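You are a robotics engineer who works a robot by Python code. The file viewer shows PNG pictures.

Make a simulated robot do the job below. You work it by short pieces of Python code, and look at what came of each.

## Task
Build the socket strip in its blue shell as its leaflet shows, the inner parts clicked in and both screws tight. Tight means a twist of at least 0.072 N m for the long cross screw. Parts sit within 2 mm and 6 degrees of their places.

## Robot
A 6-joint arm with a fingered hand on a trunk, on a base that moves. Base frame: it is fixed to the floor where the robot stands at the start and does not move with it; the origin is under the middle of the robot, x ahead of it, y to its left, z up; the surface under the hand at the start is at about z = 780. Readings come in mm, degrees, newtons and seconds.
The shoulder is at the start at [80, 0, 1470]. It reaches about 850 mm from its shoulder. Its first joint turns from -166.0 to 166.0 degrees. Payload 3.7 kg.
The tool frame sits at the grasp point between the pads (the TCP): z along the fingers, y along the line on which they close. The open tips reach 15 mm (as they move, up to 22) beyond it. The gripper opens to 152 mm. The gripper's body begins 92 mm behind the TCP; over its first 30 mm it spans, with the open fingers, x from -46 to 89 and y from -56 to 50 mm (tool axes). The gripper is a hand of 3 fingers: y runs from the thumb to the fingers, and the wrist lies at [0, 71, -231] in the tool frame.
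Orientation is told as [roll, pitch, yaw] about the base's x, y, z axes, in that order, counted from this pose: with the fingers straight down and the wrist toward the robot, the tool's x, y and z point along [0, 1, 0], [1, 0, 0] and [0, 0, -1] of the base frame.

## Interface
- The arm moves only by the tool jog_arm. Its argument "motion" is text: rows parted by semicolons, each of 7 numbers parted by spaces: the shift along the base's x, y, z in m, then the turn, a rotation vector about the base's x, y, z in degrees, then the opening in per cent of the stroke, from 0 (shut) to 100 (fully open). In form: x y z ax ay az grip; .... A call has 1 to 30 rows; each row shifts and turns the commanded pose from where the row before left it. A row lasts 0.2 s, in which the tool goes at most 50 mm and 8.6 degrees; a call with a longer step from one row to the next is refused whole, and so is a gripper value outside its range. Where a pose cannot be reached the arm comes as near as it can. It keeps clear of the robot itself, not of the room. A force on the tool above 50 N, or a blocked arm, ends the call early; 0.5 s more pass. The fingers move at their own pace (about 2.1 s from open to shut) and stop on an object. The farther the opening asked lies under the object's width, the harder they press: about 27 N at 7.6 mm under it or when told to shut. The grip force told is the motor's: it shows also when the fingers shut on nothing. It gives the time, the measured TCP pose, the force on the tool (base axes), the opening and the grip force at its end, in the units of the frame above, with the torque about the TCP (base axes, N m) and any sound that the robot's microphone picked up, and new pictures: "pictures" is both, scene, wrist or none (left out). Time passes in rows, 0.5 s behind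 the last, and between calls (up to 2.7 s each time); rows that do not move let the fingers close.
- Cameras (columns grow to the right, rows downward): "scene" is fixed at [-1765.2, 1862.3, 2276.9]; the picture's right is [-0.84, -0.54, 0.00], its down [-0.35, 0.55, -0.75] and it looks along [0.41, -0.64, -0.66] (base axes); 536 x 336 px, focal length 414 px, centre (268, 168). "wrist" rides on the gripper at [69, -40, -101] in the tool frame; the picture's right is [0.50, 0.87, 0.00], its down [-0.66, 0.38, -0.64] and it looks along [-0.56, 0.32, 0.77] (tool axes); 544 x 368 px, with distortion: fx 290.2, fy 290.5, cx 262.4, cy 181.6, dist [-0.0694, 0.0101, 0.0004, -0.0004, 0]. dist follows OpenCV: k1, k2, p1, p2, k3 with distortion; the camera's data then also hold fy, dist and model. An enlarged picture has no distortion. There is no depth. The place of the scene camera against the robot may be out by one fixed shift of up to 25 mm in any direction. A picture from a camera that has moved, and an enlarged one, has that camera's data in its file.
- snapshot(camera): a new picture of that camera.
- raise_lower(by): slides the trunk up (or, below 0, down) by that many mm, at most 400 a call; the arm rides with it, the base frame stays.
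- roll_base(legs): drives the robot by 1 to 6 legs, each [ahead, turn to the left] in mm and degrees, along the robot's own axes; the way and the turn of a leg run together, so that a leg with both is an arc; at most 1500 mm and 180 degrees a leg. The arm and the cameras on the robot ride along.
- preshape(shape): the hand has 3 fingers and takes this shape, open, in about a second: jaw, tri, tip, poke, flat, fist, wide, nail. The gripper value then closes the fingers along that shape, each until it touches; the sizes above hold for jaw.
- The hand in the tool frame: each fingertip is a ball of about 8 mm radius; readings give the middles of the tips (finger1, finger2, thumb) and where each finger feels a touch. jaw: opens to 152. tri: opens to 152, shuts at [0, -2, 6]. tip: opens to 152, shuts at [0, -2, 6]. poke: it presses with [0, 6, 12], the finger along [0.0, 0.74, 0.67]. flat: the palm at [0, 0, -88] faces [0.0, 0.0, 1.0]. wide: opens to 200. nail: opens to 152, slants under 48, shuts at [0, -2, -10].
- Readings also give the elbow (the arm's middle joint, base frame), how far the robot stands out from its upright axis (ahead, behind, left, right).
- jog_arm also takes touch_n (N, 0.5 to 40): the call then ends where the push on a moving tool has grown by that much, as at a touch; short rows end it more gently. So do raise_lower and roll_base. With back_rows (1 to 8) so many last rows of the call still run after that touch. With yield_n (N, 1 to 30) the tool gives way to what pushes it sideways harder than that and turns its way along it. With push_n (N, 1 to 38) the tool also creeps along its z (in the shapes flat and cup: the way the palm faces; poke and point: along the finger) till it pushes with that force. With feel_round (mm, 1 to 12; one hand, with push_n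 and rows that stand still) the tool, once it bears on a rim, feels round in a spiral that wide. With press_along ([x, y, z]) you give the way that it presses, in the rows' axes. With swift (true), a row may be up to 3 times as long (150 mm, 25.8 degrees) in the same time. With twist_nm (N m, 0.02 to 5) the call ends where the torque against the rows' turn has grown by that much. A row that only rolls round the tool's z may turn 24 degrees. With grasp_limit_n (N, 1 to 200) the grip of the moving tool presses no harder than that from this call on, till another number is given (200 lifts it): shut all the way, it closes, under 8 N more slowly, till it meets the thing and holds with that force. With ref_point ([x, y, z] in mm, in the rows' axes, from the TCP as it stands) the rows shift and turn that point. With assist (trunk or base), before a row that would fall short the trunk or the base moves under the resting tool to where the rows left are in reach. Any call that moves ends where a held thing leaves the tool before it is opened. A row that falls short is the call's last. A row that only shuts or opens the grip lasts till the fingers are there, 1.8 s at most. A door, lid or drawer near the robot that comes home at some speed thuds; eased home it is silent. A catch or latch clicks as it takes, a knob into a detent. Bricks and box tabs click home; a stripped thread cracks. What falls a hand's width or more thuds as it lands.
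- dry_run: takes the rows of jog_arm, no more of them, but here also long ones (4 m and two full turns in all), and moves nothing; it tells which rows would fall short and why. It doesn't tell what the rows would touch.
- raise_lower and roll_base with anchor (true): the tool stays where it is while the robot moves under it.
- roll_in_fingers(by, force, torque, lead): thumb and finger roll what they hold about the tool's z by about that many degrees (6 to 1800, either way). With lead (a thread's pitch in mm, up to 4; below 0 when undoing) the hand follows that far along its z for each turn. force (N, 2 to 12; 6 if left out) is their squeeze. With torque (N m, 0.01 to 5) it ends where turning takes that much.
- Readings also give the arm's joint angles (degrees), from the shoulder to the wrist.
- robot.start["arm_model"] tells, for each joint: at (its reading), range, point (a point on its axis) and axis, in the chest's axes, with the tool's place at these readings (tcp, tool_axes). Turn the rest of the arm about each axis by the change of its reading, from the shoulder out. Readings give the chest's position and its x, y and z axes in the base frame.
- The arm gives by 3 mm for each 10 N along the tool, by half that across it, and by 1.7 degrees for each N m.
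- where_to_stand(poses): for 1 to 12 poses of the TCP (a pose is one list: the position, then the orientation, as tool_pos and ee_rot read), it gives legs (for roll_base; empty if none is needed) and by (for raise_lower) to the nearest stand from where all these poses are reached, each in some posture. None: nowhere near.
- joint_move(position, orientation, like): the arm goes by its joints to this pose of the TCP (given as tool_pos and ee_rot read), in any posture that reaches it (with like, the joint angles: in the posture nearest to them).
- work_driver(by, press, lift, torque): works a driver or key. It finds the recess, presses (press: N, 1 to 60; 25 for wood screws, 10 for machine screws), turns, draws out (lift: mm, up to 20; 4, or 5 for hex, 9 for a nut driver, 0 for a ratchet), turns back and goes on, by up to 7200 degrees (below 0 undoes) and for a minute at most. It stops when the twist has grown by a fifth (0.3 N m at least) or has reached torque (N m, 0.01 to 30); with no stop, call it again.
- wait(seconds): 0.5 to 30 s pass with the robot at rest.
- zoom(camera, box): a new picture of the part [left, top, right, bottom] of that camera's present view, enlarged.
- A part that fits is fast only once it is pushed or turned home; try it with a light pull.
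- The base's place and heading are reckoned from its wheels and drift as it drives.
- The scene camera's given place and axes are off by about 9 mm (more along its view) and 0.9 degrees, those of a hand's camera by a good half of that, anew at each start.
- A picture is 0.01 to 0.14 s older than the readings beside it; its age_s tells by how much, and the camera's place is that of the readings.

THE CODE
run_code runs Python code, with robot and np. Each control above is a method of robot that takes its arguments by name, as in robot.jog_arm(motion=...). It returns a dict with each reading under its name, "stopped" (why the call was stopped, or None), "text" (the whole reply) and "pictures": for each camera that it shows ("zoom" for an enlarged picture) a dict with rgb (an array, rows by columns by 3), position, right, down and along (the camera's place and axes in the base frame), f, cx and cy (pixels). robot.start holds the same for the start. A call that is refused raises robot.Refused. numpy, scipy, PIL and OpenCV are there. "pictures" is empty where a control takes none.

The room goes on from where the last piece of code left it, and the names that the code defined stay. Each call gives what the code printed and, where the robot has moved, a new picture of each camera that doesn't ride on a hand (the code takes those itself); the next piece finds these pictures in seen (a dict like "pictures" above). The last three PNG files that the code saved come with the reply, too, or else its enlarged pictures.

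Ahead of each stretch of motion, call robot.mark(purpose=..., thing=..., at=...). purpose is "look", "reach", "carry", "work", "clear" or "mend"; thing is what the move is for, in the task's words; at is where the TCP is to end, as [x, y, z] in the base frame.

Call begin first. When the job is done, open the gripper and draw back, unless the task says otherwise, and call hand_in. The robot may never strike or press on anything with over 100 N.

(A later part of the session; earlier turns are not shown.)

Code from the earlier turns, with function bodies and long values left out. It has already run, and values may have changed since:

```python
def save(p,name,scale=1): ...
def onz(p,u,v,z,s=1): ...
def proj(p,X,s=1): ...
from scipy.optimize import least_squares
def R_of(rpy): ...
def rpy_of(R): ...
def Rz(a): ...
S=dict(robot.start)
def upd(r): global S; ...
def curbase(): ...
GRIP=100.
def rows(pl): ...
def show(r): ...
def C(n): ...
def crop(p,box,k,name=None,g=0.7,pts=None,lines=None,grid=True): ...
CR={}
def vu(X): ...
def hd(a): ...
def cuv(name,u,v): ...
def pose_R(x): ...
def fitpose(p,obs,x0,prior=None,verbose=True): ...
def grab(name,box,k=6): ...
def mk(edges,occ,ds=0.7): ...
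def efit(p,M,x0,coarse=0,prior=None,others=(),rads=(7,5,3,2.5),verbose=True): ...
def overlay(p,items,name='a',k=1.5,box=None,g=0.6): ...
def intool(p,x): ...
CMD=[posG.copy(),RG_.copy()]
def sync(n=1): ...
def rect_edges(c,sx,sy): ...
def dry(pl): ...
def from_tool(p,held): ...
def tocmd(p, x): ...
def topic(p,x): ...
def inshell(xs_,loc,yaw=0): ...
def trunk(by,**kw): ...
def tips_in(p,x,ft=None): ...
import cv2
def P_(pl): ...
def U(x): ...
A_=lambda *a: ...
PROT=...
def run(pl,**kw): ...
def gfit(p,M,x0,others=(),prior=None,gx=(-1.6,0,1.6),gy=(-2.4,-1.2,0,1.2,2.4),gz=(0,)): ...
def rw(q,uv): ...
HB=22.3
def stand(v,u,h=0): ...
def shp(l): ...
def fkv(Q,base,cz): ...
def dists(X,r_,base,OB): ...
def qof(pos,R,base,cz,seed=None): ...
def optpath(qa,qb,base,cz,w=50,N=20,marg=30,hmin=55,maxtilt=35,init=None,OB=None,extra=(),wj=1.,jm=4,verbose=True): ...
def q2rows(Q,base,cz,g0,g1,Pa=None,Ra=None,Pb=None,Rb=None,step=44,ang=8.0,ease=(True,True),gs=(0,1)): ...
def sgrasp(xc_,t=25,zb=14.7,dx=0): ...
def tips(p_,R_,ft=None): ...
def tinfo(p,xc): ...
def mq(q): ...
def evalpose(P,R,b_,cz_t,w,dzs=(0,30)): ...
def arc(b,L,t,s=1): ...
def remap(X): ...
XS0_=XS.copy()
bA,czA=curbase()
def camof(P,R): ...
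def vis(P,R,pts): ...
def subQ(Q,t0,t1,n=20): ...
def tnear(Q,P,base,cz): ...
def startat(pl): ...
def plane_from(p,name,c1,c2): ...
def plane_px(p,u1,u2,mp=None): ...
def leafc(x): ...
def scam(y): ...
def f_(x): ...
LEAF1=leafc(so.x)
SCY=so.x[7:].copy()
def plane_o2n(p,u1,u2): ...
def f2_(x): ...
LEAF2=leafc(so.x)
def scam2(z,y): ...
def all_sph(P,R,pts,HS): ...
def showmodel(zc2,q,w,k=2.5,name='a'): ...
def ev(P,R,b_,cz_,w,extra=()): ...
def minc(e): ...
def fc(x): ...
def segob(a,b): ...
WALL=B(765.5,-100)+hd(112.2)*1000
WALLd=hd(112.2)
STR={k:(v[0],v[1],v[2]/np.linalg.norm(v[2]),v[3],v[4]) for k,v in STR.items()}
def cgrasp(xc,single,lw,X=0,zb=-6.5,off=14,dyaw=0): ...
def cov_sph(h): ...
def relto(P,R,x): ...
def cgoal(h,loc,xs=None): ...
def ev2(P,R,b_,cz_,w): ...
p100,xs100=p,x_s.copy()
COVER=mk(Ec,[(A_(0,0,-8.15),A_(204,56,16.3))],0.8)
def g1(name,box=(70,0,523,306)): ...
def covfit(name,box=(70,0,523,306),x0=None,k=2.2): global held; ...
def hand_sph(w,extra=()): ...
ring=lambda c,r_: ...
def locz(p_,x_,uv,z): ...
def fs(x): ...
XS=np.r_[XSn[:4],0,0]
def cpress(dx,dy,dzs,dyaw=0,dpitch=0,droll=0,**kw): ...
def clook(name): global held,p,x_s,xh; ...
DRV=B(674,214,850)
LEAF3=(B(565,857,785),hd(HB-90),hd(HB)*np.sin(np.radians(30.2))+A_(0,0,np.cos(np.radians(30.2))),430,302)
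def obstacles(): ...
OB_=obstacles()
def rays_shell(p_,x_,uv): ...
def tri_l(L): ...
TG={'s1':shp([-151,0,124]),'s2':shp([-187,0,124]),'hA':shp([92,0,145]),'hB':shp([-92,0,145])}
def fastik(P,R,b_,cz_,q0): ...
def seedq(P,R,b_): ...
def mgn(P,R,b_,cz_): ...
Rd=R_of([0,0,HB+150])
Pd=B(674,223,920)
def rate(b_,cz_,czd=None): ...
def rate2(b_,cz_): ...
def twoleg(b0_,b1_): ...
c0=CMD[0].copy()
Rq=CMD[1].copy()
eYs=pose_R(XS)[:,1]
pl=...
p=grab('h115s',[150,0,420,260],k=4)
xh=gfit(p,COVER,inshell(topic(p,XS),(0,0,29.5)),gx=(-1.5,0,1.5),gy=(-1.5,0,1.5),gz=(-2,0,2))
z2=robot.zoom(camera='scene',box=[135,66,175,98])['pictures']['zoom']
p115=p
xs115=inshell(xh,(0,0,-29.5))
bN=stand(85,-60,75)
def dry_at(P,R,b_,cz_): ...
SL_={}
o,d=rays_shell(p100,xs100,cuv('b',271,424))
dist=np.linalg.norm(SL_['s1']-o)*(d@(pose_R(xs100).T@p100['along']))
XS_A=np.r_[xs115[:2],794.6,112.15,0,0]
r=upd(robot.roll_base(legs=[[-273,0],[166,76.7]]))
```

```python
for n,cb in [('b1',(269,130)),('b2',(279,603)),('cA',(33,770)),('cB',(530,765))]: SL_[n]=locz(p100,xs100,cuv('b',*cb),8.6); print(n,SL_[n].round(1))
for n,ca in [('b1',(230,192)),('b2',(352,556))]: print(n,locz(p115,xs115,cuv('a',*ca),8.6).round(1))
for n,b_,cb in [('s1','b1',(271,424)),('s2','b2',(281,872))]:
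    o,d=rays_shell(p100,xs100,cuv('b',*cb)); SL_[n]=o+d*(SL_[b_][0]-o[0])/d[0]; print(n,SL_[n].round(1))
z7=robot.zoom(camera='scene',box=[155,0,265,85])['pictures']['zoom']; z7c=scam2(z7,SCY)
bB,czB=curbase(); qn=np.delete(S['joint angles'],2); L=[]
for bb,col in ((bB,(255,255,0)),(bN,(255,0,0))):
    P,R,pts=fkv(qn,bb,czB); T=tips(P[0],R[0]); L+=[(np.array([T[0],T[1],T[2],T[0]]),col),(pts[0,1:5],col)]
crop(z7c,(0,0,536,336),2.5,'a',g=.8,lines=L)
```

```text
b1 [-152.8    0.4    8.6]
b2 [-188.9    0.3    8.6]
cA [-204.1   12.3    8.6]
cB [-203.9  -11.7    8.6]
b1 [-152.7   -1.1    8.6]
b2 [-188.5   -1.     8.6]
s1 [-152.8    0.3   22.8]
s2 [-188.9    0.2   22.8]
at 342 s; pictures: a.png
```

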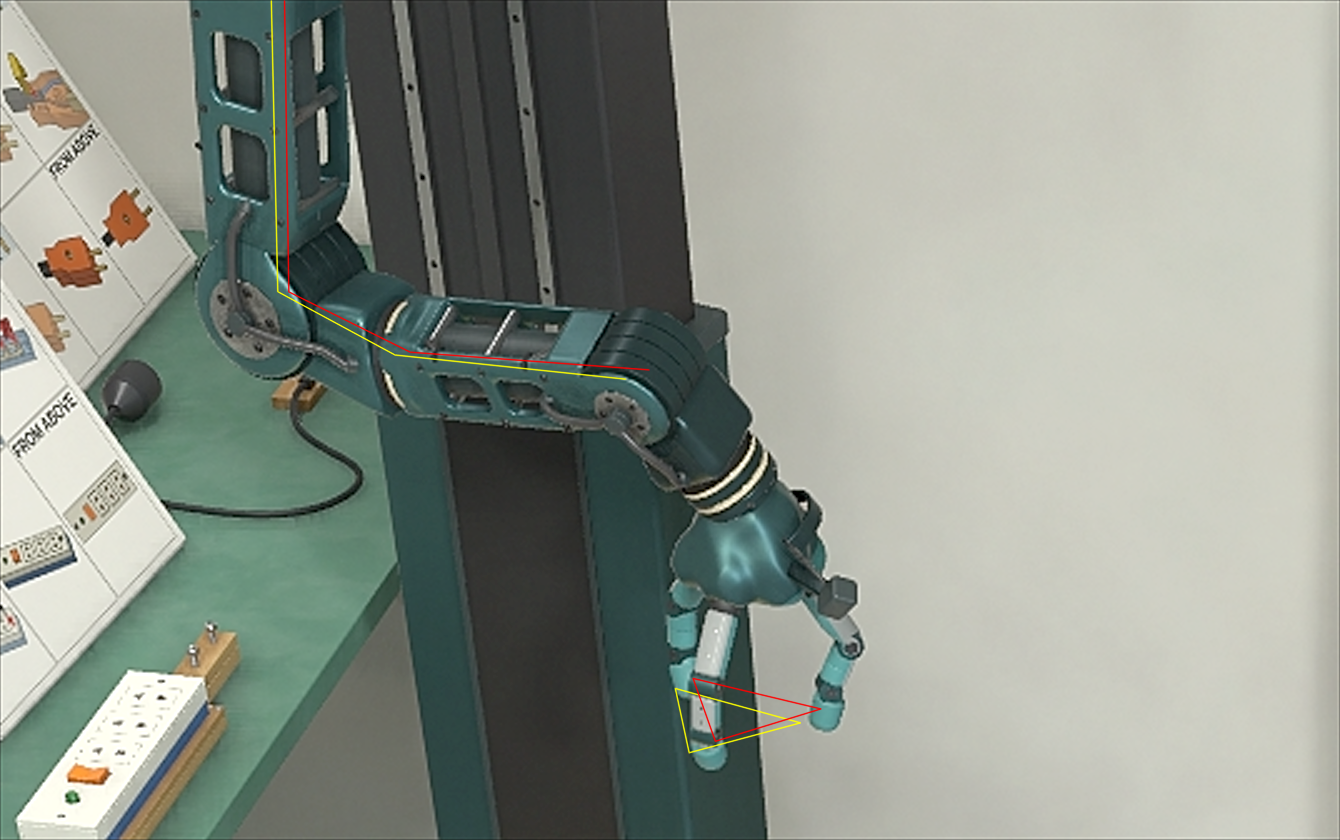

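```python
def movemap(p_old,p_new,dth_):
    global XS,LEAF1,LEAF2,LEAF3,STR,WALL,WALLd,DRV,HB,OB_,XS0_
    Rr=Rz(dth_); f=lambda X: Rr@(np.array(X,float)-A_(p_old[0],p_old[1],0))+A_(p_new[0],p_new[1],0); g=lambda o:(f(o[0]),Rr@o[1],Rr@o[2],o[3],o[4])
    XS=np.r_[f(XS[:3]),XS[3]+dth_,0,0]; XS0_=XS.copy(); LEAF1,LEAF2,LEAF3=g(LEAF1),g(LEAF2),g(LEAF3); STR={k:g(v) for k,v in STR.items()}; WALL=f(WALL); WALLd=Rr@WALLd; PROT['WALL']=WALL; PROT['WALLd']=WALLd; DRV=f(DRV); HB+=dth_; OB_=obstacles()
    MAPS.append((np.array(p_old[:2]),np.array(p_new[:2]),dth_))
MAPS=[]; XS=XS_A.copy(); bt=np.array(bB)+.75*(np.array(bN)-np.array(bB)); movemap(bt,bB,bB[2]-bt[2]); print(XS,DRV,HB)
Rd=R_of([0,0,HB+150]); Ph=DRV+hd(HB+90)*9; Ph[2]=1040
qa=qof(CMD[0],CMD[1],bB,czB,S['joint angles']); qb,e,_=fastik(Ph,Rd,bB,czB,seedq(Ph,Rd,bB)); print(qa.round(),qb.round(),e)
a_=DRV.copy(); a_[2]=850
OBD={**obstacles(),'drvA':(a_-hd(HB)*22-hd(HB+90)*22,hd(HB),A_(0,0,1.),44,157),'drvB':(a_-hd(HB)*22+hd(HB+90)*22,hd(HB),A_(0,0,1.),44,157)}
Qd=optpath(qa,qb,bB,czB,w=84,hmin=110,N=20,maxtilt=35,marg=50,OB=OBD)
pl=q2rows(Qd,bB,czB,GRIP,84/1.52,step=46,ang=8.3); print(len(pl)); dry(pl)
KP={'hA':shp([92,0,29.5]),'hB':shp([-92,0,29.5]),'drvtop':DRV+[0,0,156],'drvhole':DRV}
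for k,(P,R,g) in enumerate(pl): print(k,vu(P).round(),vis(P,R,KP))
```

```text
[272.98 175.79 794.6  109.66   0.     0.  ] [563.54 438.84 850.  ] 19.809611392133295
[-93. -15. 111.  19. -69. 141.] [  49.   54.   36.  -34.  -69. -118.] 0.0
cost 7007
  [-133, 64, 893] [1, -7, 43] [-93, -15, 111, 19, -69, 141] {}
  [-68, 136, 941] [6, -12, 51] [-74, -19, 125, 22, -88, 117] {}
  [15, 195, 943] [6, -23, 60] [-54, -21, 127, 18, -101, 89] {'column': (31, 'elbow')}
  [104, 239, 937] [1, -30, 70] [-33, -20, 124, 9, -109, 58] {'column': (14, 'elbow')}
  [197, 268, 934] [-7, -34, 83] [-11, -16, 119, -3, -111, 26] {'column': (23, 'elbow')}
  [296, 279, 938] [-16, -31, 97] [7, -9, 113, -15, -111, -6] {}
  [398, 275, 958] [-20, -23, 110] [22, 3, 105, -25, -111, -36] {}
  [496, 258, 994] [-19, -13, 121] [33, 17, 94, -33, -109, -63] {}
  [583, 232, 1037] [-14, -4, 133] [40, 32, 79, -38, -102, -86] {}
  [649, 211, 1058] [-6, 1, 150] [45, 44, 60, -39, -89, -104] {'drvA': (35, 'th')}
  [688, 201, 1040] [0, 0, 170] [49, 54, 36, -34, -69, -118] {'wall': (25, 'thm'), 'drvA': (24, 'th'), 'drvB': (35, 'f2')}
25
every row is in reach
0 [-133.   64.  893.] {'hA': [504, 283], 'hB': [382, 325]}
1 [-123.   78.  907.] {'hA': [476, 280], 'hB': [362, 323], 'drvhole': [535, 342]}
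2 [-98. 108. 931.] {'hA': [422, 273], 'hB': [318, 318], 'drvhole': [482, 336]}
3 [-66. 137. 941.] {'hA': [369, 267], 'hB': [271, 315], 'drvhole': [428, 326]}
4 [-30. 165. 944.] {'hA': [322, 260], 'hB': [222, 312], 'drvhole': [381, 316]}
5 [  8. 190. 944.] {'hA': [279, 253], 'hB': [173, 310], 'drvhole': [340, 307]}
6 [ 47. 213. 941.] {'hA': [238, 245], 'hB': [119, 307], 'drvtop': [341, 368], 'drvhole': [304, 299]}
7 [ 88. 233. 938.] {'hA': [197, 235], 'hB': [58, 304], 'drvtop': [305, 361], 'drvhole': [271, 291]}
8 [130. 249. 936.] {'hA': [155, 223], 'drvtop': [273, 357], 'drvhole': [240, 284]}
9 [173. 262. 935.] {'hA': [109, 204], 'drvtop': [242, 354], 'drvhole': [211, 276]}
10 [218. 271. 934.] {'hA': [56, 173], 'drvtop': [211, 352], 'drvhole': [182, 267]}
11 [262. 277. 935.] {'drvtop': [179, 350], 'drvhole': [154, 255]}
12 [308. 279. 939.] {'drvtop': [147, 346], 'drvhole': [128, 240]}
13 [352. 279. 947.] {'drvtop': [115, 339], 'drvhole': [106, 219]}
14 [396. 275. 957.] {'drvtop': [86, 328], 'drvhole': [90, 193]}
15 [439. 270. 971.] {'drvtop': [62, 309], 'drvhole': [82, 161]}
16 [480. 261. 987.] {'drvtop': [48, 280], 'drvhole': [86, 124]}
17 [ 521.  251. 1006.] {'drvtop': [49, 240], 'drvhole': [104, 86]}
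18 [ 560.  240. 1025.] {'drvtop': [71, 192], 'drvhole': [136, 51]}
19 [ 596.  227. 1043.] {'drvtop': [112, 147], 'drvhole': [175, 29]}
20 [ 626.  217. 1055.] {'drvtop': [157, 118], 'drvhole': [209, 21]}
21 [ 649.  211. 1058.] {'drvtop': [194, 105], 'drvhole': [233, 22]}
22 [ 668.  207. 1054.] {'drvtop': [224, 103], 'drvhole': [248, 27]}
23 [ 682.  203. 1045.] {'drvtop': [251, 111], 'drvhole': [259, 34]}
24 [ 688.  201. 1040.] {'drvtop': [263, 119], 'drvhole': [263, 39]}
at 342 s; pictures: scene
```

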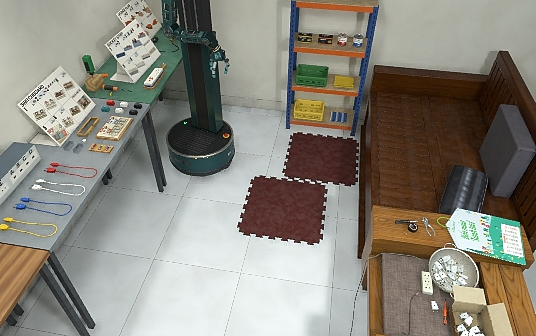

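```python
r=run(startat(pl))
p=grab('h116s',[160,0,380,200],k=4); save(p,'a.png',1.2); crop(p,(0,0,p['rgb'].shape[1],p['rgb'].shape[0]),1.2,'a',g=.7,pts=np.array([DRV,DRV+[0,0,156]]))
z2=robot.zoom(camera='scene',box=[70,10,150,100])['pictures']['zoom']; save(z2,'b.png',2.4)
```

```text
{'stopped': None, 'time_s': 347.7, 'tool_pos': [561.2, 447.6, 1037.8], 'ee_rot': [0.2, 0.0, 169.6], 'force': [0.3, 0.7, -0.1], 'ft_torque': [0.01, -0.01, -0.01], 'grip_width': 84.9, 'grip_force': 0.1, 'joint angles': [48.6, 55.9, 0.0, 32.2, -35.2, -67.4, -116.4]}
   fingertips: [[43.2, 24.6, 5.7], [-44.4, 25.2, 5.9], [0.1, -51.3, 6.6]]
   joints allow a turn about the tool's z of: [0.0, -40.0]
  reading-cmd vuz [ 0.77  0.   -2.2 ]
h116s (828, 926, 3) 6 tiles axes spread 0.0
at 348 s; pictures: scene, a.png, b.png
```

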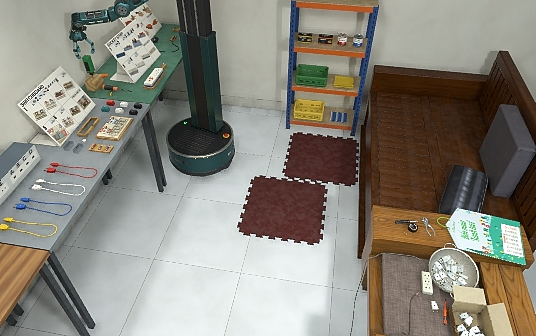

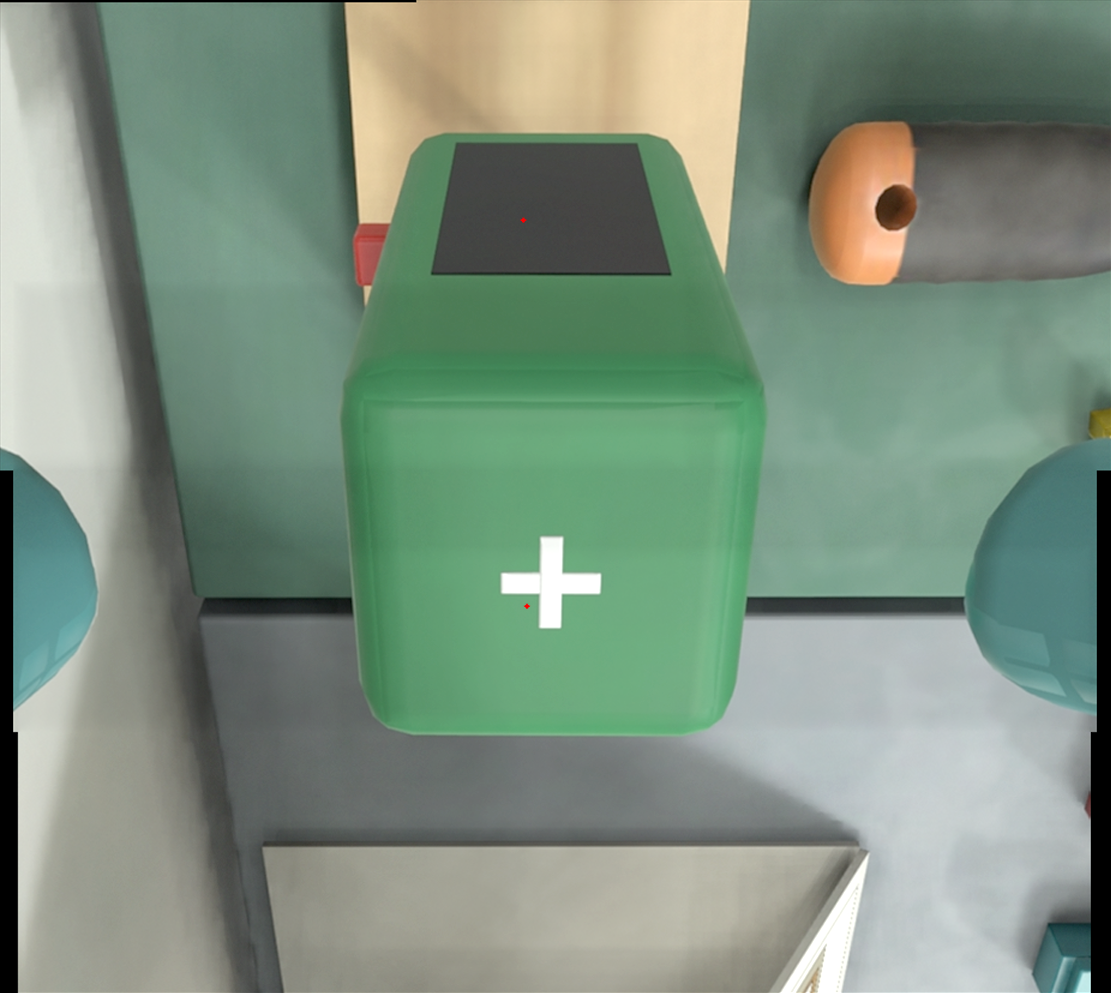

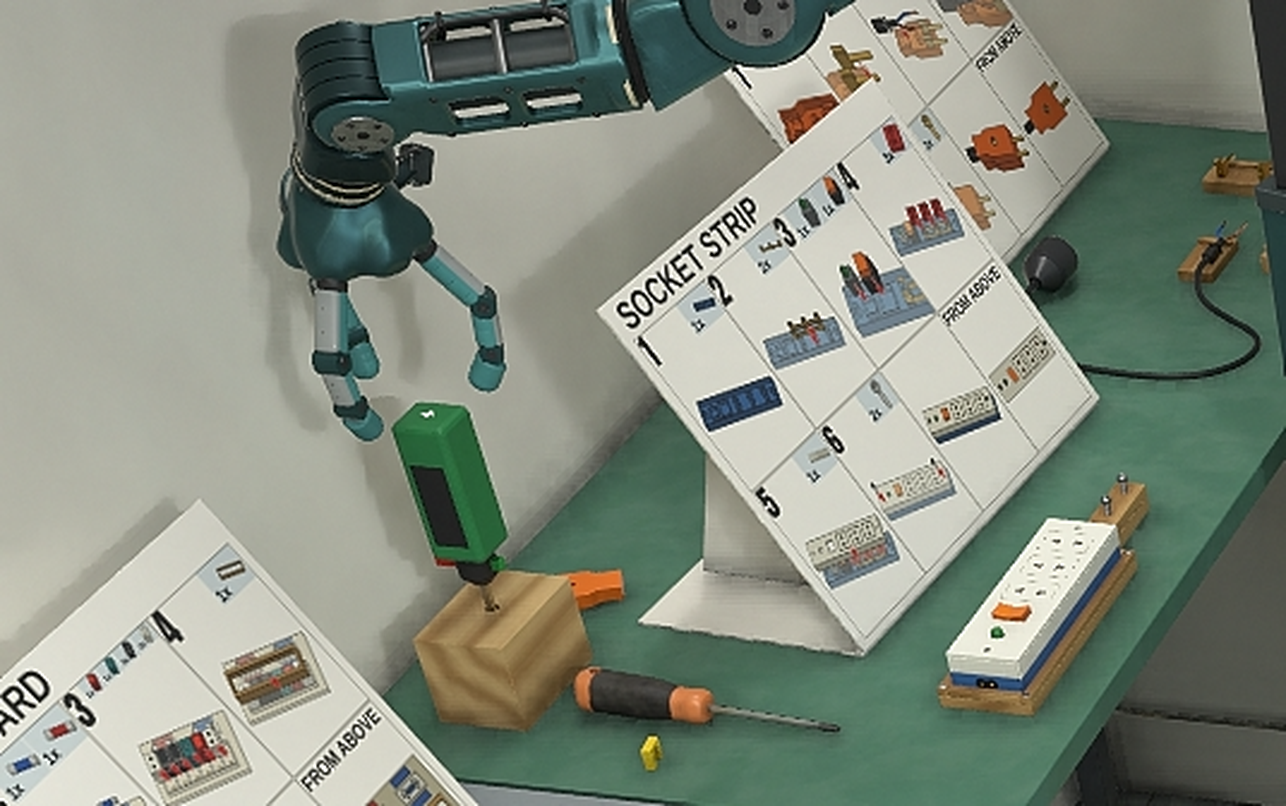

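```python
print(S['time_s'],S['tool_pos'],CMD[0],GRIP)
p116=C('h116s'); crop(p116,(0,0,926,828),1.2,None); CR['w']=CR[None]
def scamN(z):
    c=scam2(z,SCY)
    for po,pn,dt in MAPS:
        Rr=Rz(dt); c={**c,'position':Rr@(np.array(c['position'])-A_(po[0],po[1],0))+A_(pn[0],pn[1],0),'right':Rr@c['right'],'down':Rr@c['down'],'along':Rr@c['along']}
    return c
z8=robot.zoom(camera='scene',box=[72,36,122,82])['pictures']['zoom']; z8c=scamN(z8)
T=tips(p116['tp'],R_of(p116['rpy']))
crop(z8c,(0,0,536,336),2.6,'a',g=.8,pts=np.vstack([T,[DRV,DRV+[0,0,156]]]))
for z_ in (1000,1006,1012):
    o_=onz(p116,*cuv('w',551,583),z_); print(z_,o_.round(1),'plus size',np.linalg.norm(onz(p116,*cuv('w',502,583),z_)-onz(p116,*cuv('w',601,583),z_)).round(2),np.linalg.norm(onz(p116,*cuv('w',551,537),z_)-onz(p116,*cuv('w',551,628),z_)).round(2),'width',np.linalg.norm(onz(p116,*cuv('w',350,583),z_-5)-onz(p116,*cuv('w',749,583),z_-5)).round(1))
for c in [(200,597),(100,5)]: print('bench edge',onz(p116,*cuv('w',*c),781.5), (onz(p116,*cuv('w',*c),781.5)-WALL)@hd(HB))
```

```text
347.7 [561.2, 447.6, 1037.8] [ 560.49  447.31 1040.  ] 55.26315789473684
1000 [ 560.9  438.3 1000. ] plus size 10.68 10.7 width 44.6
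1006 [ 562.   435.6 1006. ] plus size 10.22 10.23 width 42.7
1012 [ 563.2  432.8 1012. ] plus size 9.75 9.77 width 40.9
bench edge [610.   576.57 781.5 ] -2.8594993196916825
bench edge [658.54 444.69 781.5 ] -1.8812334635052357
at 348 s; pictures: a.png
```

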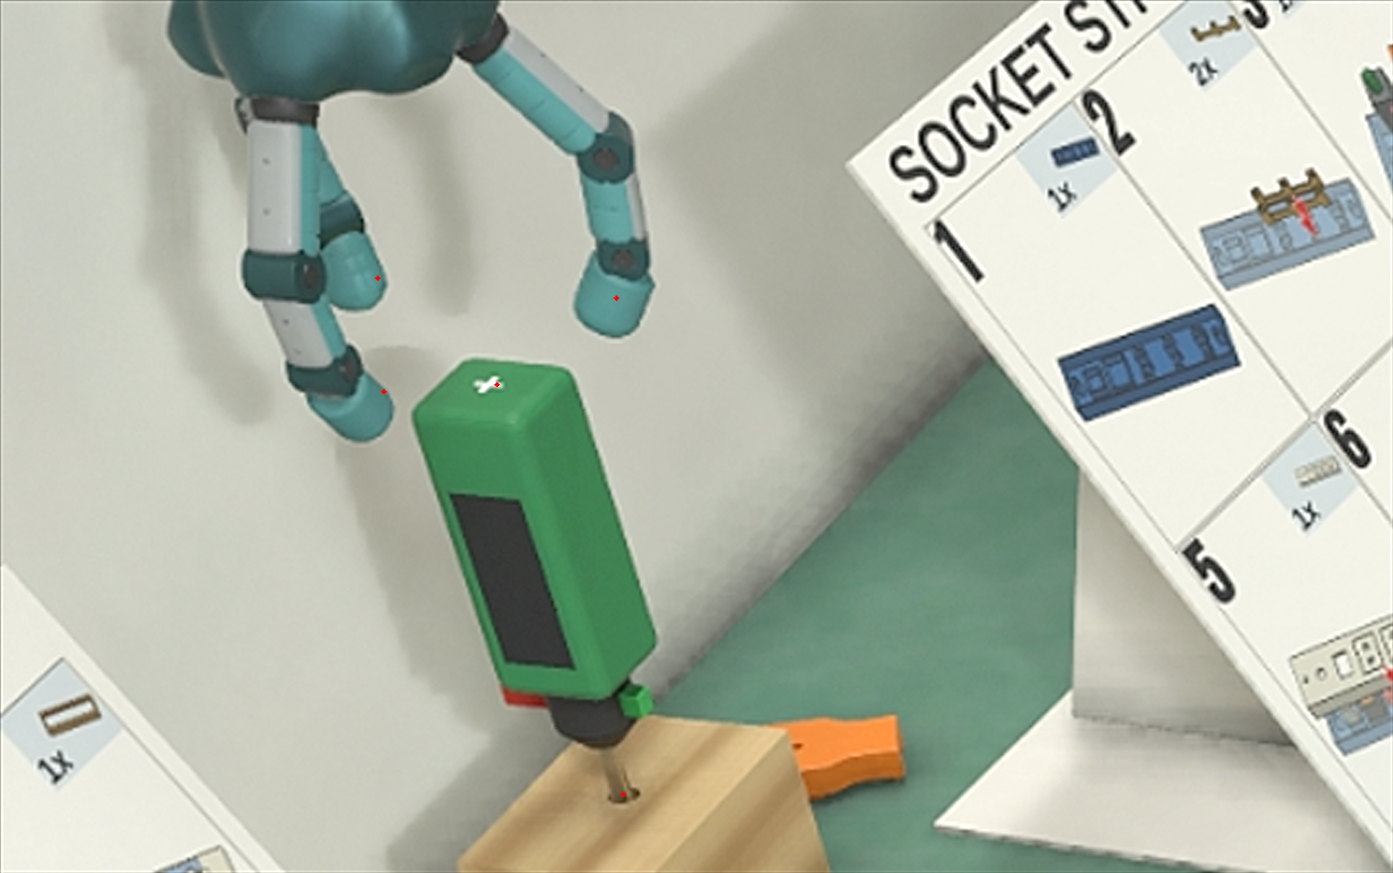

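```python
obsT=np.array([cuv('a',612,311),cuv('a',367,414),cuv('a',362,286)]); off_=(obsT-proj(z8c,T)).mean(0); print('offset px',off_*2.6)
X,e=tri_l([rw(z8c,cuv('a',487,385)-off_),rw(p116,cuv('w',551,583))]); print('plus',X,e)
# driver frame: origin top centre, X toward the hand camera (black panel), z up
def fd(x):
    xx=np.r_[x[:6]]; W,Dp,L=x[6:9]; R=pose_R(xx); w=lambda l: xx[:3]+R@np.array(l,float)
    pw=[((0,0,0),(551,583)),((0,x[9]/2,0),(502,583)),((0,-x[9]/2,0),(601,583)),((x[9]/2,0,0),(551,537)),((-x[9]/2,0,0),(551,628)),
        ((Dp/2,x[10]/2,x[11]),(432,274)),((Dp/2,-x[10]/2,x[11]),(671,274)),((Dp/2,x[10]/2,x[12]),(457,144)),((Dp/2,-x[10]/2,x[12]),(638,144))]
    r1=(proj(p116,np.array([w(l) for l,_ in pw]))-np.array([cuv('w',*c) for _,c in pw])).ravel()
    ps=[((0,0,0),(487,385)),((-Dp/2,x[10]/2,x[11]),(450,493)),((-Dp/2,-x[10]/2,x[11]),(521,497)),((-Dp/2,x[10]/2,x[12]),(506,661)),((-Dp/2,-x[10]/2,x[12]),(575,668))]
    r2=(proj(z8c,np.array([w(l) for l,_ in ps]))+x[13:15]-np.array([cuv('a',*c) for _,c in ps])).ravel()*2
    return np.r_[r1,r2,(x[13:15]-off_)/.8,(W-42)*.01,(L-108)*.01,x[4]/3,x[5]/3]
so=least_squares(fd,np.r_[X,HB-90,0,0,42,44,108,10,28,-35,-100,off_]); print(so.x.round(2),so.fun.round(1))
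xd=so.x[:6].copy(); PAN=so.x[7],so.x[10],so.x[11],so.x[12]
for n,c,z_ in [('L',(350,583),-5),('R',(749,583),-5),('far',(551,735),-1.5)]: print(n,locz(p116,xd,cuv('w',*c),z_).round(1))
o,d=rays_shell(p116,xd,cuv('w',545,134)); print('body bottom',(o+d*(PAN[0]/2-1-o[0])/d[0]).round(1))
z8d={**z8c,'cx':z8c['cx']+so.x[13],'cy':z8c['cy']+so.x[14]}
for n,c in [('hole',(623,795)),('chuck bottom',(603,742))]:
    zz=np.linspace(-200,-100,201); uv=proj(z8d,np.array([xd[:3]+pose_R(xd)@A_(0,0,z) for z in zz])); e=np.linalg.norm(uv-cuv('a',*c),axis=1); print(n,zz[e.argmin()],e.min().round(2),xd[:3]+pose_R(xd)@A_(0,0,zz[e.argmin()]))
```

```text
offset px [-11.92  14.84]
plus [ 563.45  434.93 1009.57] [1.22, 1.22]
[ 562.69  433.96 1009.51  -70.08   -0.57   -0.14   42.     42.11  108.      9.95   25.71  -30.1   -93.84   -6.59    5.83] [ 0.1  0.2 -0.3  0.2 -0.3  0.3  0.6 -0.2 -0.4 -0.3 -0.3  0.2  0.  -0.   0.4  0.1 -0.1 -0.2  1.9 -0.3  0.2 -0.5 -0.1  0.8 -0.4  0.5 -0.  -0.5 -2.5  0.2  0.
  0.  -0.2 -0. ]
L [-2.5 20.9 -5. ]
R [ -2.5 -20.7  -5. ]
far [-19.   -0.2  -1.5]
body bottom [  20.1    0.3 -105.7]
hole -156.5 0.98 [561.36 433.06 853.02]
chuck bottom -135.5 0.29 [561.54 433.18 874.01]
at 348 s; pictures: none, as the robot has not moved
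```

```python
Ed=rect_edges((0,0,0),10,2.3)[1::2]+rect_edges((0,0,0),2.3,10)[0::2]
Dp=42.1
for s in (1,-1): Ed+=[((s*Dp/2,-12.85,-30.1),(s*Dp/2,12.85,-30.1)),((s*Dp/2,-12.85,-93.85),(s*Dp/2,12.85,-93.85)),((s*Dp/2,-12.85,-30.1),(s*Dp/2,-12.85,-93.85)),((s*Dp/2,12.85,-30.1),(s*Dp/2,12.85,-93.85))]
DRIVER=mk(Ed,[(A_(0,0,-53.5),A_(42,42,107))],0.7)
xd=U(efit(p116,DRIVER,xd,prior=lambda y:np.array([y[4]/1,y[5]/1]))); xd_=tocmd(p116,xd); XD0=xd.copy(); print(xd_)
DRV=xd[:3]+pose_R(xd)@A_(0,0,-157)
Pg=xd_[:3]+pose_R(xd_)@A_(-10,0,-76); Rg_=pose_R(xd_)@R_of([0,0,-120]); print(Pg-CMD[0],rpy_of(Rg_),rpy_of(CMD[1]))
print(ev(Pg,Rg_,bB,czB-110,84),ev(CMD[0]-[0,0,108],CMD[1],bB,czB-108,84))
r=trunk(-106)
p=grab('h117s',[130,0,400,270],k=3)
xd2=gfit(p,DRIVER,XD0,prior=lambda y:np.array([(y[4]-XD0[4])/.5,(y[5]-XD0[5])/.5]),gx=(-1.5,0,1.5),gy=(-1.5,0,1.5),gz=(-2,0,2)); overlay(p,[(DRIVER,xd2)],'a',1.1); print(tocmd(p,xd2)); print(tips_in(p,xd2,np.array(S['fingertips'])))
z2=robot.zoom(camera='scene',box=[70,30,130,100])['pictures']['zoom']; save(z2,'b.png',2.4)
```

```text
fit [562.81, 433.88, 1010.44, -70.3, -0.43, -0.31] n 266 / 266 rms 0.36 sd [0.12, 0.16, 0.49, 0.33, 0.09, 0.09]
[ 563.31  433.91 1011.06  -70.01   -0.35   -0.16]
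[  -0.95   -4.36 -104.96] [  0.31  -0.22 169.99] [ -0.     0.   169.81]
([49, 53, 40, -34, -71, -120], 0.0, {'wall': (27, 'thm')}) ([49, 54, 36, -34, -69, -118], 0.0, {'wall': (25, 'thm')})
{'stopped': None, 'time_s': 349.5, 'tool_pos': [560.1, 446.9, 932.6], 'ee_rot': [0.1, -0.1, 170.0], 'force': [0.3, -0.3, 0.8], 'ft_torque': [-0.03, 0.02, 0.02], 'grip_width': 84.9, 'grip_force': 0.0, 'joint angles': [48.6, 55.5, 0.0, 33.0, -35.0, -67.5, -117.1]}
   fingertips: [[43.2, 24.6, 5.7], [-44.4, 25.2, 5.9], [0.1, -51.3, 6.6]]
  chest dz -105.4 reading-cmd [-0.51 -0.23 -1.4 ]
h117s (838, 853, 3) 6 tiles axes spread 0.0
scores [6.0, 2.3, 2.19, 2.11, nan, nan, 2.53, nan]
fit [563.07, 432.68, 1007.93, -70.21, -0.51, -0.29] n 254 / 254 rms 0.03 sd [0.13, 0.13, 0.16, 0.32, 0.07, 0.09]
[ 563.2   433.33 1008.92  -70.4    -0.5    -0.1 ]
[[ 11.1 -40.  -81. ]
 [-65.3   3.  -80.7]
 [ 11.4  47.3 -81.1]]
at 350 s; pictures: scene, a.png, b.png
```

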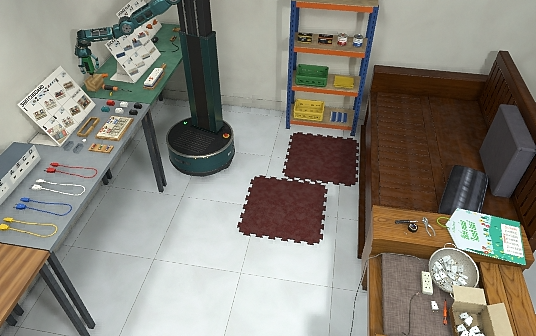

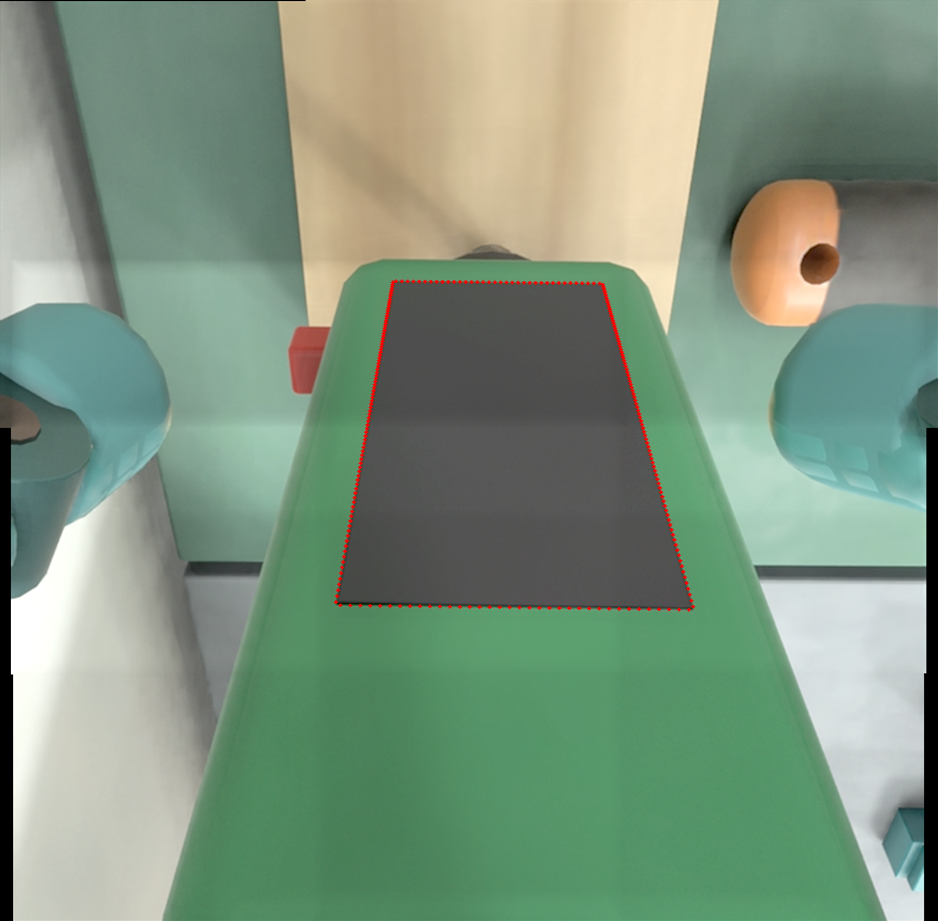

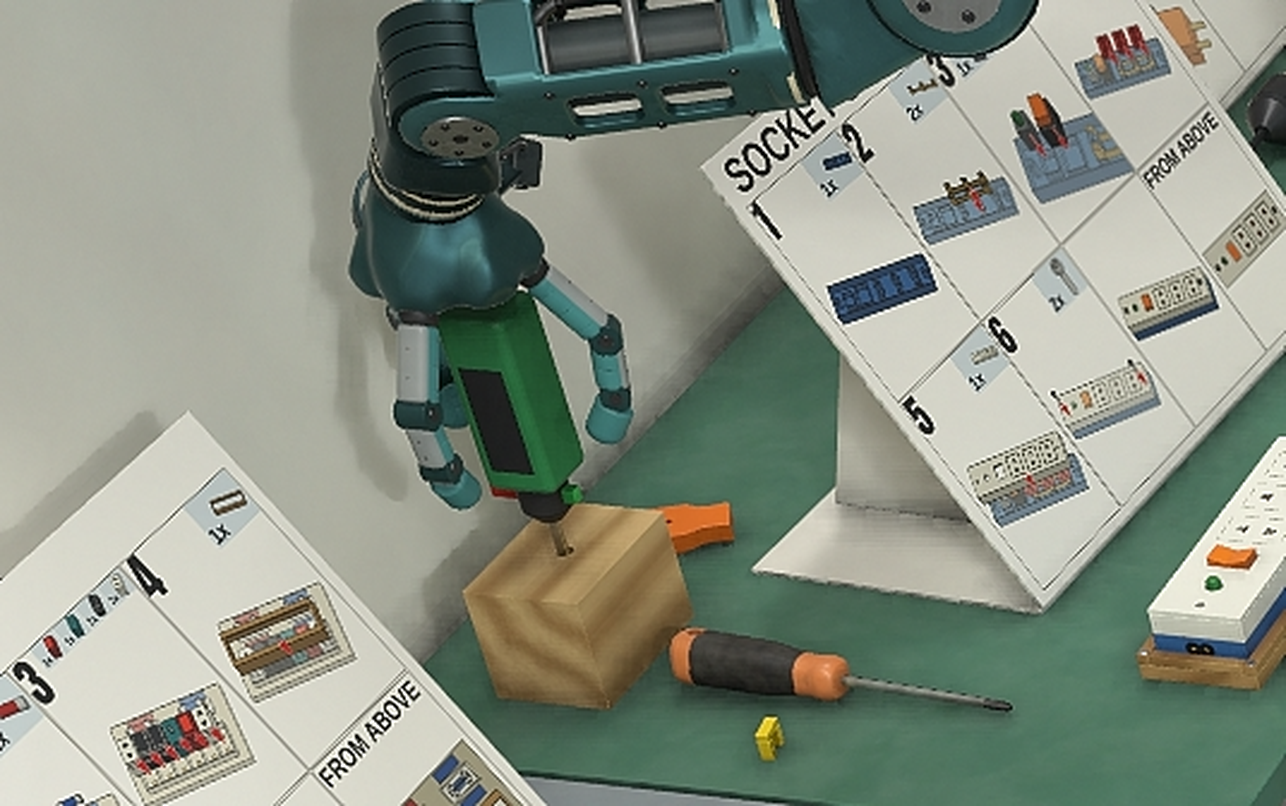

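```python
xd_=tocmd(p,xd2); XD0=xd2.copy(); xd_[4:]*=0.5
Pg=xd_[:3]+pose_R(xd_)@A_(-9.8,0.5,-75); Rg_=pose_R(xd_)@R_of([0,0,-120]); print(Pg-CMD[0],rpy_of(Rg_))
c0=CMD[0].copy()
r=run(P_([((c0+Pg)/2,Rg_,76/1.52),(Pg,Rg_,66/1.52),(Pg,Rg_,60/1.52),(Pg,Rg_,0),(Pg,Rg_,0),(Pg,Rg_,0)]),grasp_limit_n=200)
def dfit(name,x0,box=(150,20,390,230),k=3,gx=(-2,0,2),gy=(-2,0,2),gz=(0,),pr=1.5):
    p=grab(name,list(box),k=k)
    x=gfit(p,DRIVER,x0,prior=lambda y:np.array([(y[4]-x0[4])/pr,(y[5]-x0[5])/pr]),gx=gx,gy=gy,gz=gz); overlay(p,[(DRIVER,x)],'a',1.3); h=intool(p,x)
    print('driver in tool: top',h[0].round(2),'axis',(-h[1][:,2]).round(4),'X',h[1][:,0].round(3)); return p,x,h
p,xd3,held=dfit('h118s',topic(p,xd_)*0+XD0); tinfo(p,xd3)
```

```text
[-0.39 -4.75 -0.1 ] [  0.17  -0.19 169.6 ]
{'stopped': None, 'time_s': 351.7, 'tool_pos': [561.5, 441.6, 931.4], 'ee_rot': [0.3, 0.0, 169.5], 'force': [0.9, 0.6, 0.2], 'ft_torque': [-0.02, -0.03, -0.04], 'grip_width': 42.2, 'grip_force': 0.0, 'joint angles': [48.9, 54.5, 0.0, 34.9, -34.8, -68.3, -117.4]}
   mean force: [0.12, -0.13, -0.09]
   fingertips: [[31.3, 17.3, 6.9], [-16.5, 10.0, 7.5], [0.2, -31.0, 5.3]]
   joints allow a turn about the tool's z of: [10.0, -40.0]
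  reading-cmd vuz [ 0.94 -1.42 -2.51]
h118s (647, 747, 3) 4 tiles axes spread 0.0
scores [2.82, 6.0, nan, nan, 3.01, nan, 2.79, 0.9]
fit [563.44, 428.7, 1010.26, -70.14, -0.18, 0.32] n 121 / 254 rms 0.33 sd [0.25, 1.0, 1.07, 0.57, 0.16, 0.5]
driver in tool: top [ 13.    -5.01 -78.25] axis [-0.01  0.01  1.  ] X [ 0.86 -0.51  0.01]
tips [[5.3, -28.2, -85.2], [-32.3, 2.3, -86.0], [2.8, 29.2, -83.4]]
touch [[18.8, -51.0, -82.8], [-15.1, -2.8, -87.5], None]
at 352 s; pictures: scene, a.png
```

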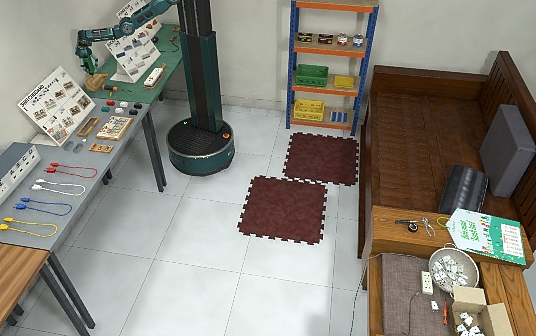

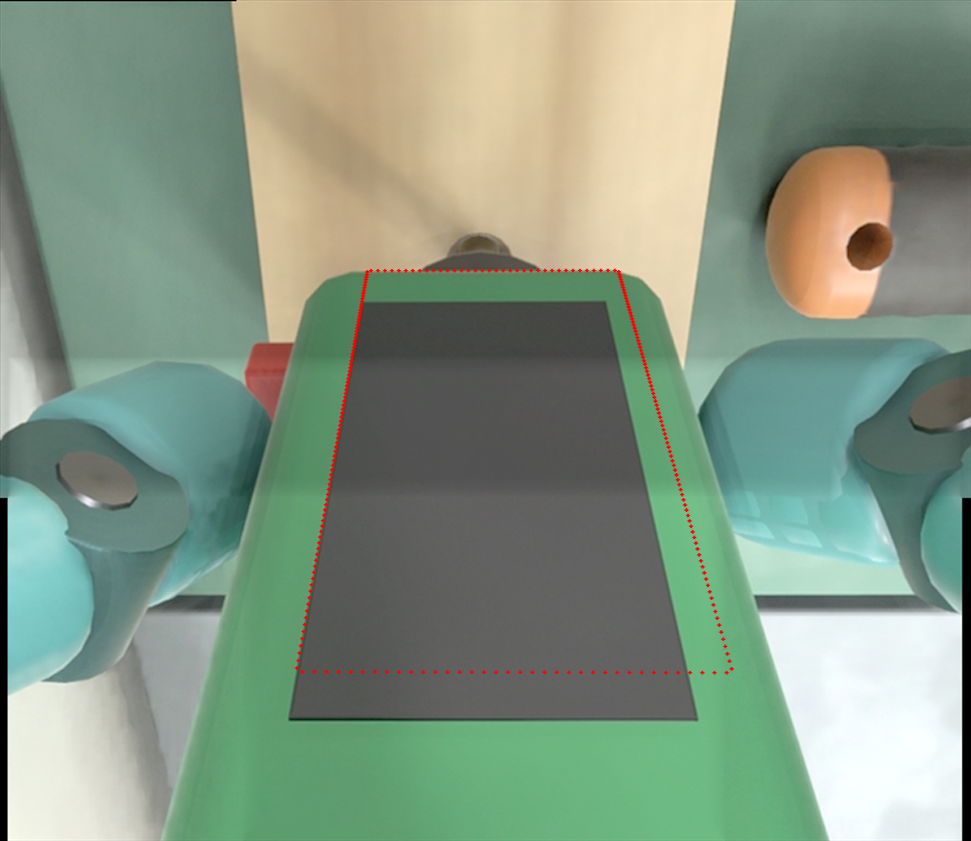

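```python
PC=[(21.05,12.85,-93.85),(21.05,-12.85,-93.85),(21.05,-12.85,-30.1),(21.05,12.85,-30.1)]
def panel(p):
    im=cv2.GaussianBlur(p['rgb'],(0,0),1).astype(int); sat=im.max(2)-im.min(2); m=((im[...,1]-im[...,0]<7)&(im.max(2)<120)&(im.max(2)>2)).astype(np.uint8)
    m=cv2.morphologyEx(m,cv2.MORPH_OPEN,np.ones((5,5),np.uint8)); n,lab=cv2.connectedComponents(m); c=(np.array([p['cx'],p['cy']])+[0,-.12*p['f']]).astype(int); L=lab[c[1],c[0]]; assert L>0
    ys,xs=np.nonzero(lab==L); return [np.array([xs[i],ys[i]],float) for i in (np.argmin(xs+ys),np.argmax(xs-ys),np.argmax(xs+ys),np.argmin(xs-ys))]
def dfit(name,box=(150,20,390,230),k=3,pic=None,sc_=1.3):
    p=pic or grab(name,list(box),k=k); x0=from_tool(p,(A_(8.7,-5,-76),R_of([0,0,-120]).T))
    x=fitpose(p,list(zip(PC,panel(p))),x0,verbose=False); x=U(efit(p,DRIVER,x,rads=(4,3,2.5))); overlay(p,[(DRIVER,x)],'a',sc_); h=intool(p,x)
    print('driver in tool: top',h[0].round(2),'axis',(-h[1][:,2]).round(4),'X',h[1][:,0].round(3)); return p,x,h
_,x_,_=dfit('',pic=p); print(tips_in(p,x_,np.array(S['fingertips'])))
r=upd(robot.wait(seconds=1.0)); show(r)
p,xd3,held=dfit('h119s'); print(tips_in(p,xd3,np.array(S['fingertips']))); print(r.get('touch'))
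```

```text
fit [562.59, 434.36, 1008.64, -69.74, -0.42, -0.79] n 254 / 254 rms 0.1 sd [0.13, 0.15, 0.16, 0.35, 0.08, 0.1]
driver in tool: top [  7.59  -3.14 -76.64] axis [0.01 0.   1.  ] X [ 0.86 -0.51 -0.01]
[[  9.1 -29.  -83.9]
 [-28.3   1.7 -83.8]
 [  7.   28.4 -81.8]]
{'stopped': None, 'time_s': 352.7, 'tool_pos': [560.8, 443.0, 930.0], 'ee_rot': [0.3, 0.1, 169.5], 'force': [-0.7, 1.3, 0.1], 'ft_torque': [-0.01, -0.01, 0.03], 'grip_width': 39.2, 'grip_force': 18.8, 'joint angles': [48.8, 54.5, 0.0, 34.8, -34.9, -68.3, -117.3]}
   mean force: [-0.23, 1.03, -0.13]
   fingertips: [[28.2, 15.5, 5.5], [-11.2, 6.1, 5.0], [0.0, -28.4, 5.3]]
   touch: [[26.1, 12.1, 4.6], [-7.7, 3.1, 5.4], [2.9, -22.9, 5.6]]
h119s (647, 747, 3) 4 tiles axes spread 0.0
fit [563.82, 427.95, 1009.76, -69.8, -0.32, 1.56] n 254 / 254 rms 0.04 sd [0.12, 0.13, 0.15, 0.3, 0.07, 0.09]
driver in tool: top [ 14.51  -6.94 -77.83] axis [-0.02  0.02  1.  ] X [ 0.86 -0.51  0.03]
[[  2.8 -25.9 -83.4]
 [-26.3   2.3 -83.6]
 [  0.9  26.3 -83. ]]
[[26.1, 12.1, 4.6], [-7.7, 3.1, 5.4], [2.9, -22.9, 5.6]]
at 353 s; pictures: scene, a.png
```

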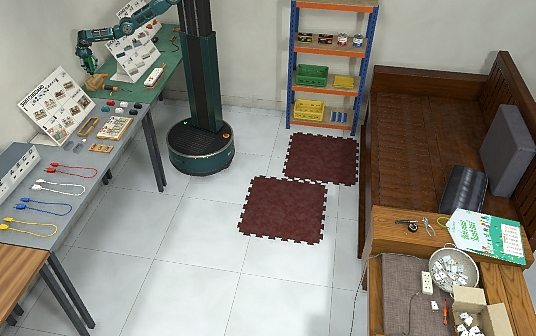

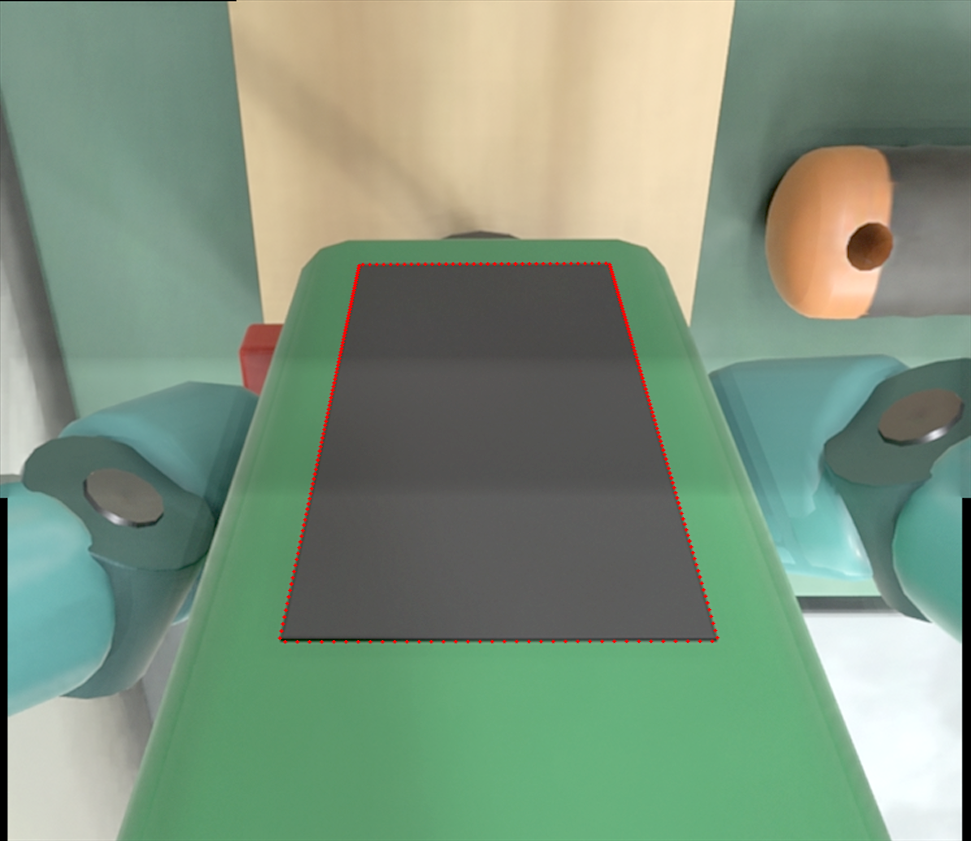

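```python
PICK=dict(cmd=(CMD[0].copy(),CMD[1].copy()),held=held,x=xd3.copy(),p=p,cz=curbase()[1]); print(S['trunk travel left (down, up)'])
robot.mark(purpose='carry',thing='electric screwdriver',at=shp([-152.8,0,140]).round().tolist())
r=trunk(106)
p,xd4,held=dfit('h120s',box=(150,0,390,230)); print(tips_in(p,xd4,np.array(S['fingertips'])))
pt=grab('h121s',[220,40,310,100]); crop(pt,(0,0,pt['rgb'].shape[1],pt['rgb'].shape[0]),2,'b',g=.7)
z9=robot.zoom(camera='scene',box=[72,36,122,82])['pictures']['zoom']; z9c=scamN(z9); z9c={**z9c,'cx':z9c['cx']+so.x[13],'cy':z9c['cy']+so.x[14]}
crop(z9c,(0,0,536,336),2.6,'c',g=.8,pts=np.array([xd4[:3]+pose_R(xd4)@A_(0,0,-z) for z in (0,135,160,180,200)]))
```

```text
[-730.0, 110.0]
{'stopped': None, 'time_s': 354.5, 'tool_pos': [561.1, 442.1, 1036.9], 'ee_rot': [0.3, 0.0, 169.5], 'force': [-0.4, 0.2, -3.2], 'ft_torque': [0.05, 0.01, 0.01], 'grip_width': 38.6, 'grip_force': 26.8, 'joint angles': [49.0, 54.4, 0.0, 35.1, -34.7, -68.3, -117.6]}
   fingertips: [[28.2, 15.5, 5.5], [-11.1, 5.7, 2.9], [0.0, -28.4, 5.3]]
   touch: [[25.3, 12.2, 4.9], [-6.2, 4.0, 4.8], [3.6, -23.4, 5.1]]
  chest dz 106.1 reading-cmd [ 0.75 -0.81 -3.01]
h120s (713, 755, 3) 4 tiles axes spread 0.0
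fit [567.32, 424.74, 1114.91, -69.67, -0.57, 2.85] n 254 / 254 rms 0.09 sd [0.12, 0.13, 0.15, 0.3, 0.07, 0.08]
driver in tool: top [ 16.35  -8.21 -77.59] axis [-0.04  0.03  1.  ] X [ 0.86 -0.51  0.05]
[[  2.2 -25.8 -83.3]
 [-26.6   2.7 -81.9]
 [  0.4  26.4 -82.8]]
h121s (378, 559, 3) 1 tiles axes spread 0.0
at 355 s; pictures: scene, a.png, b.png, c.png
```

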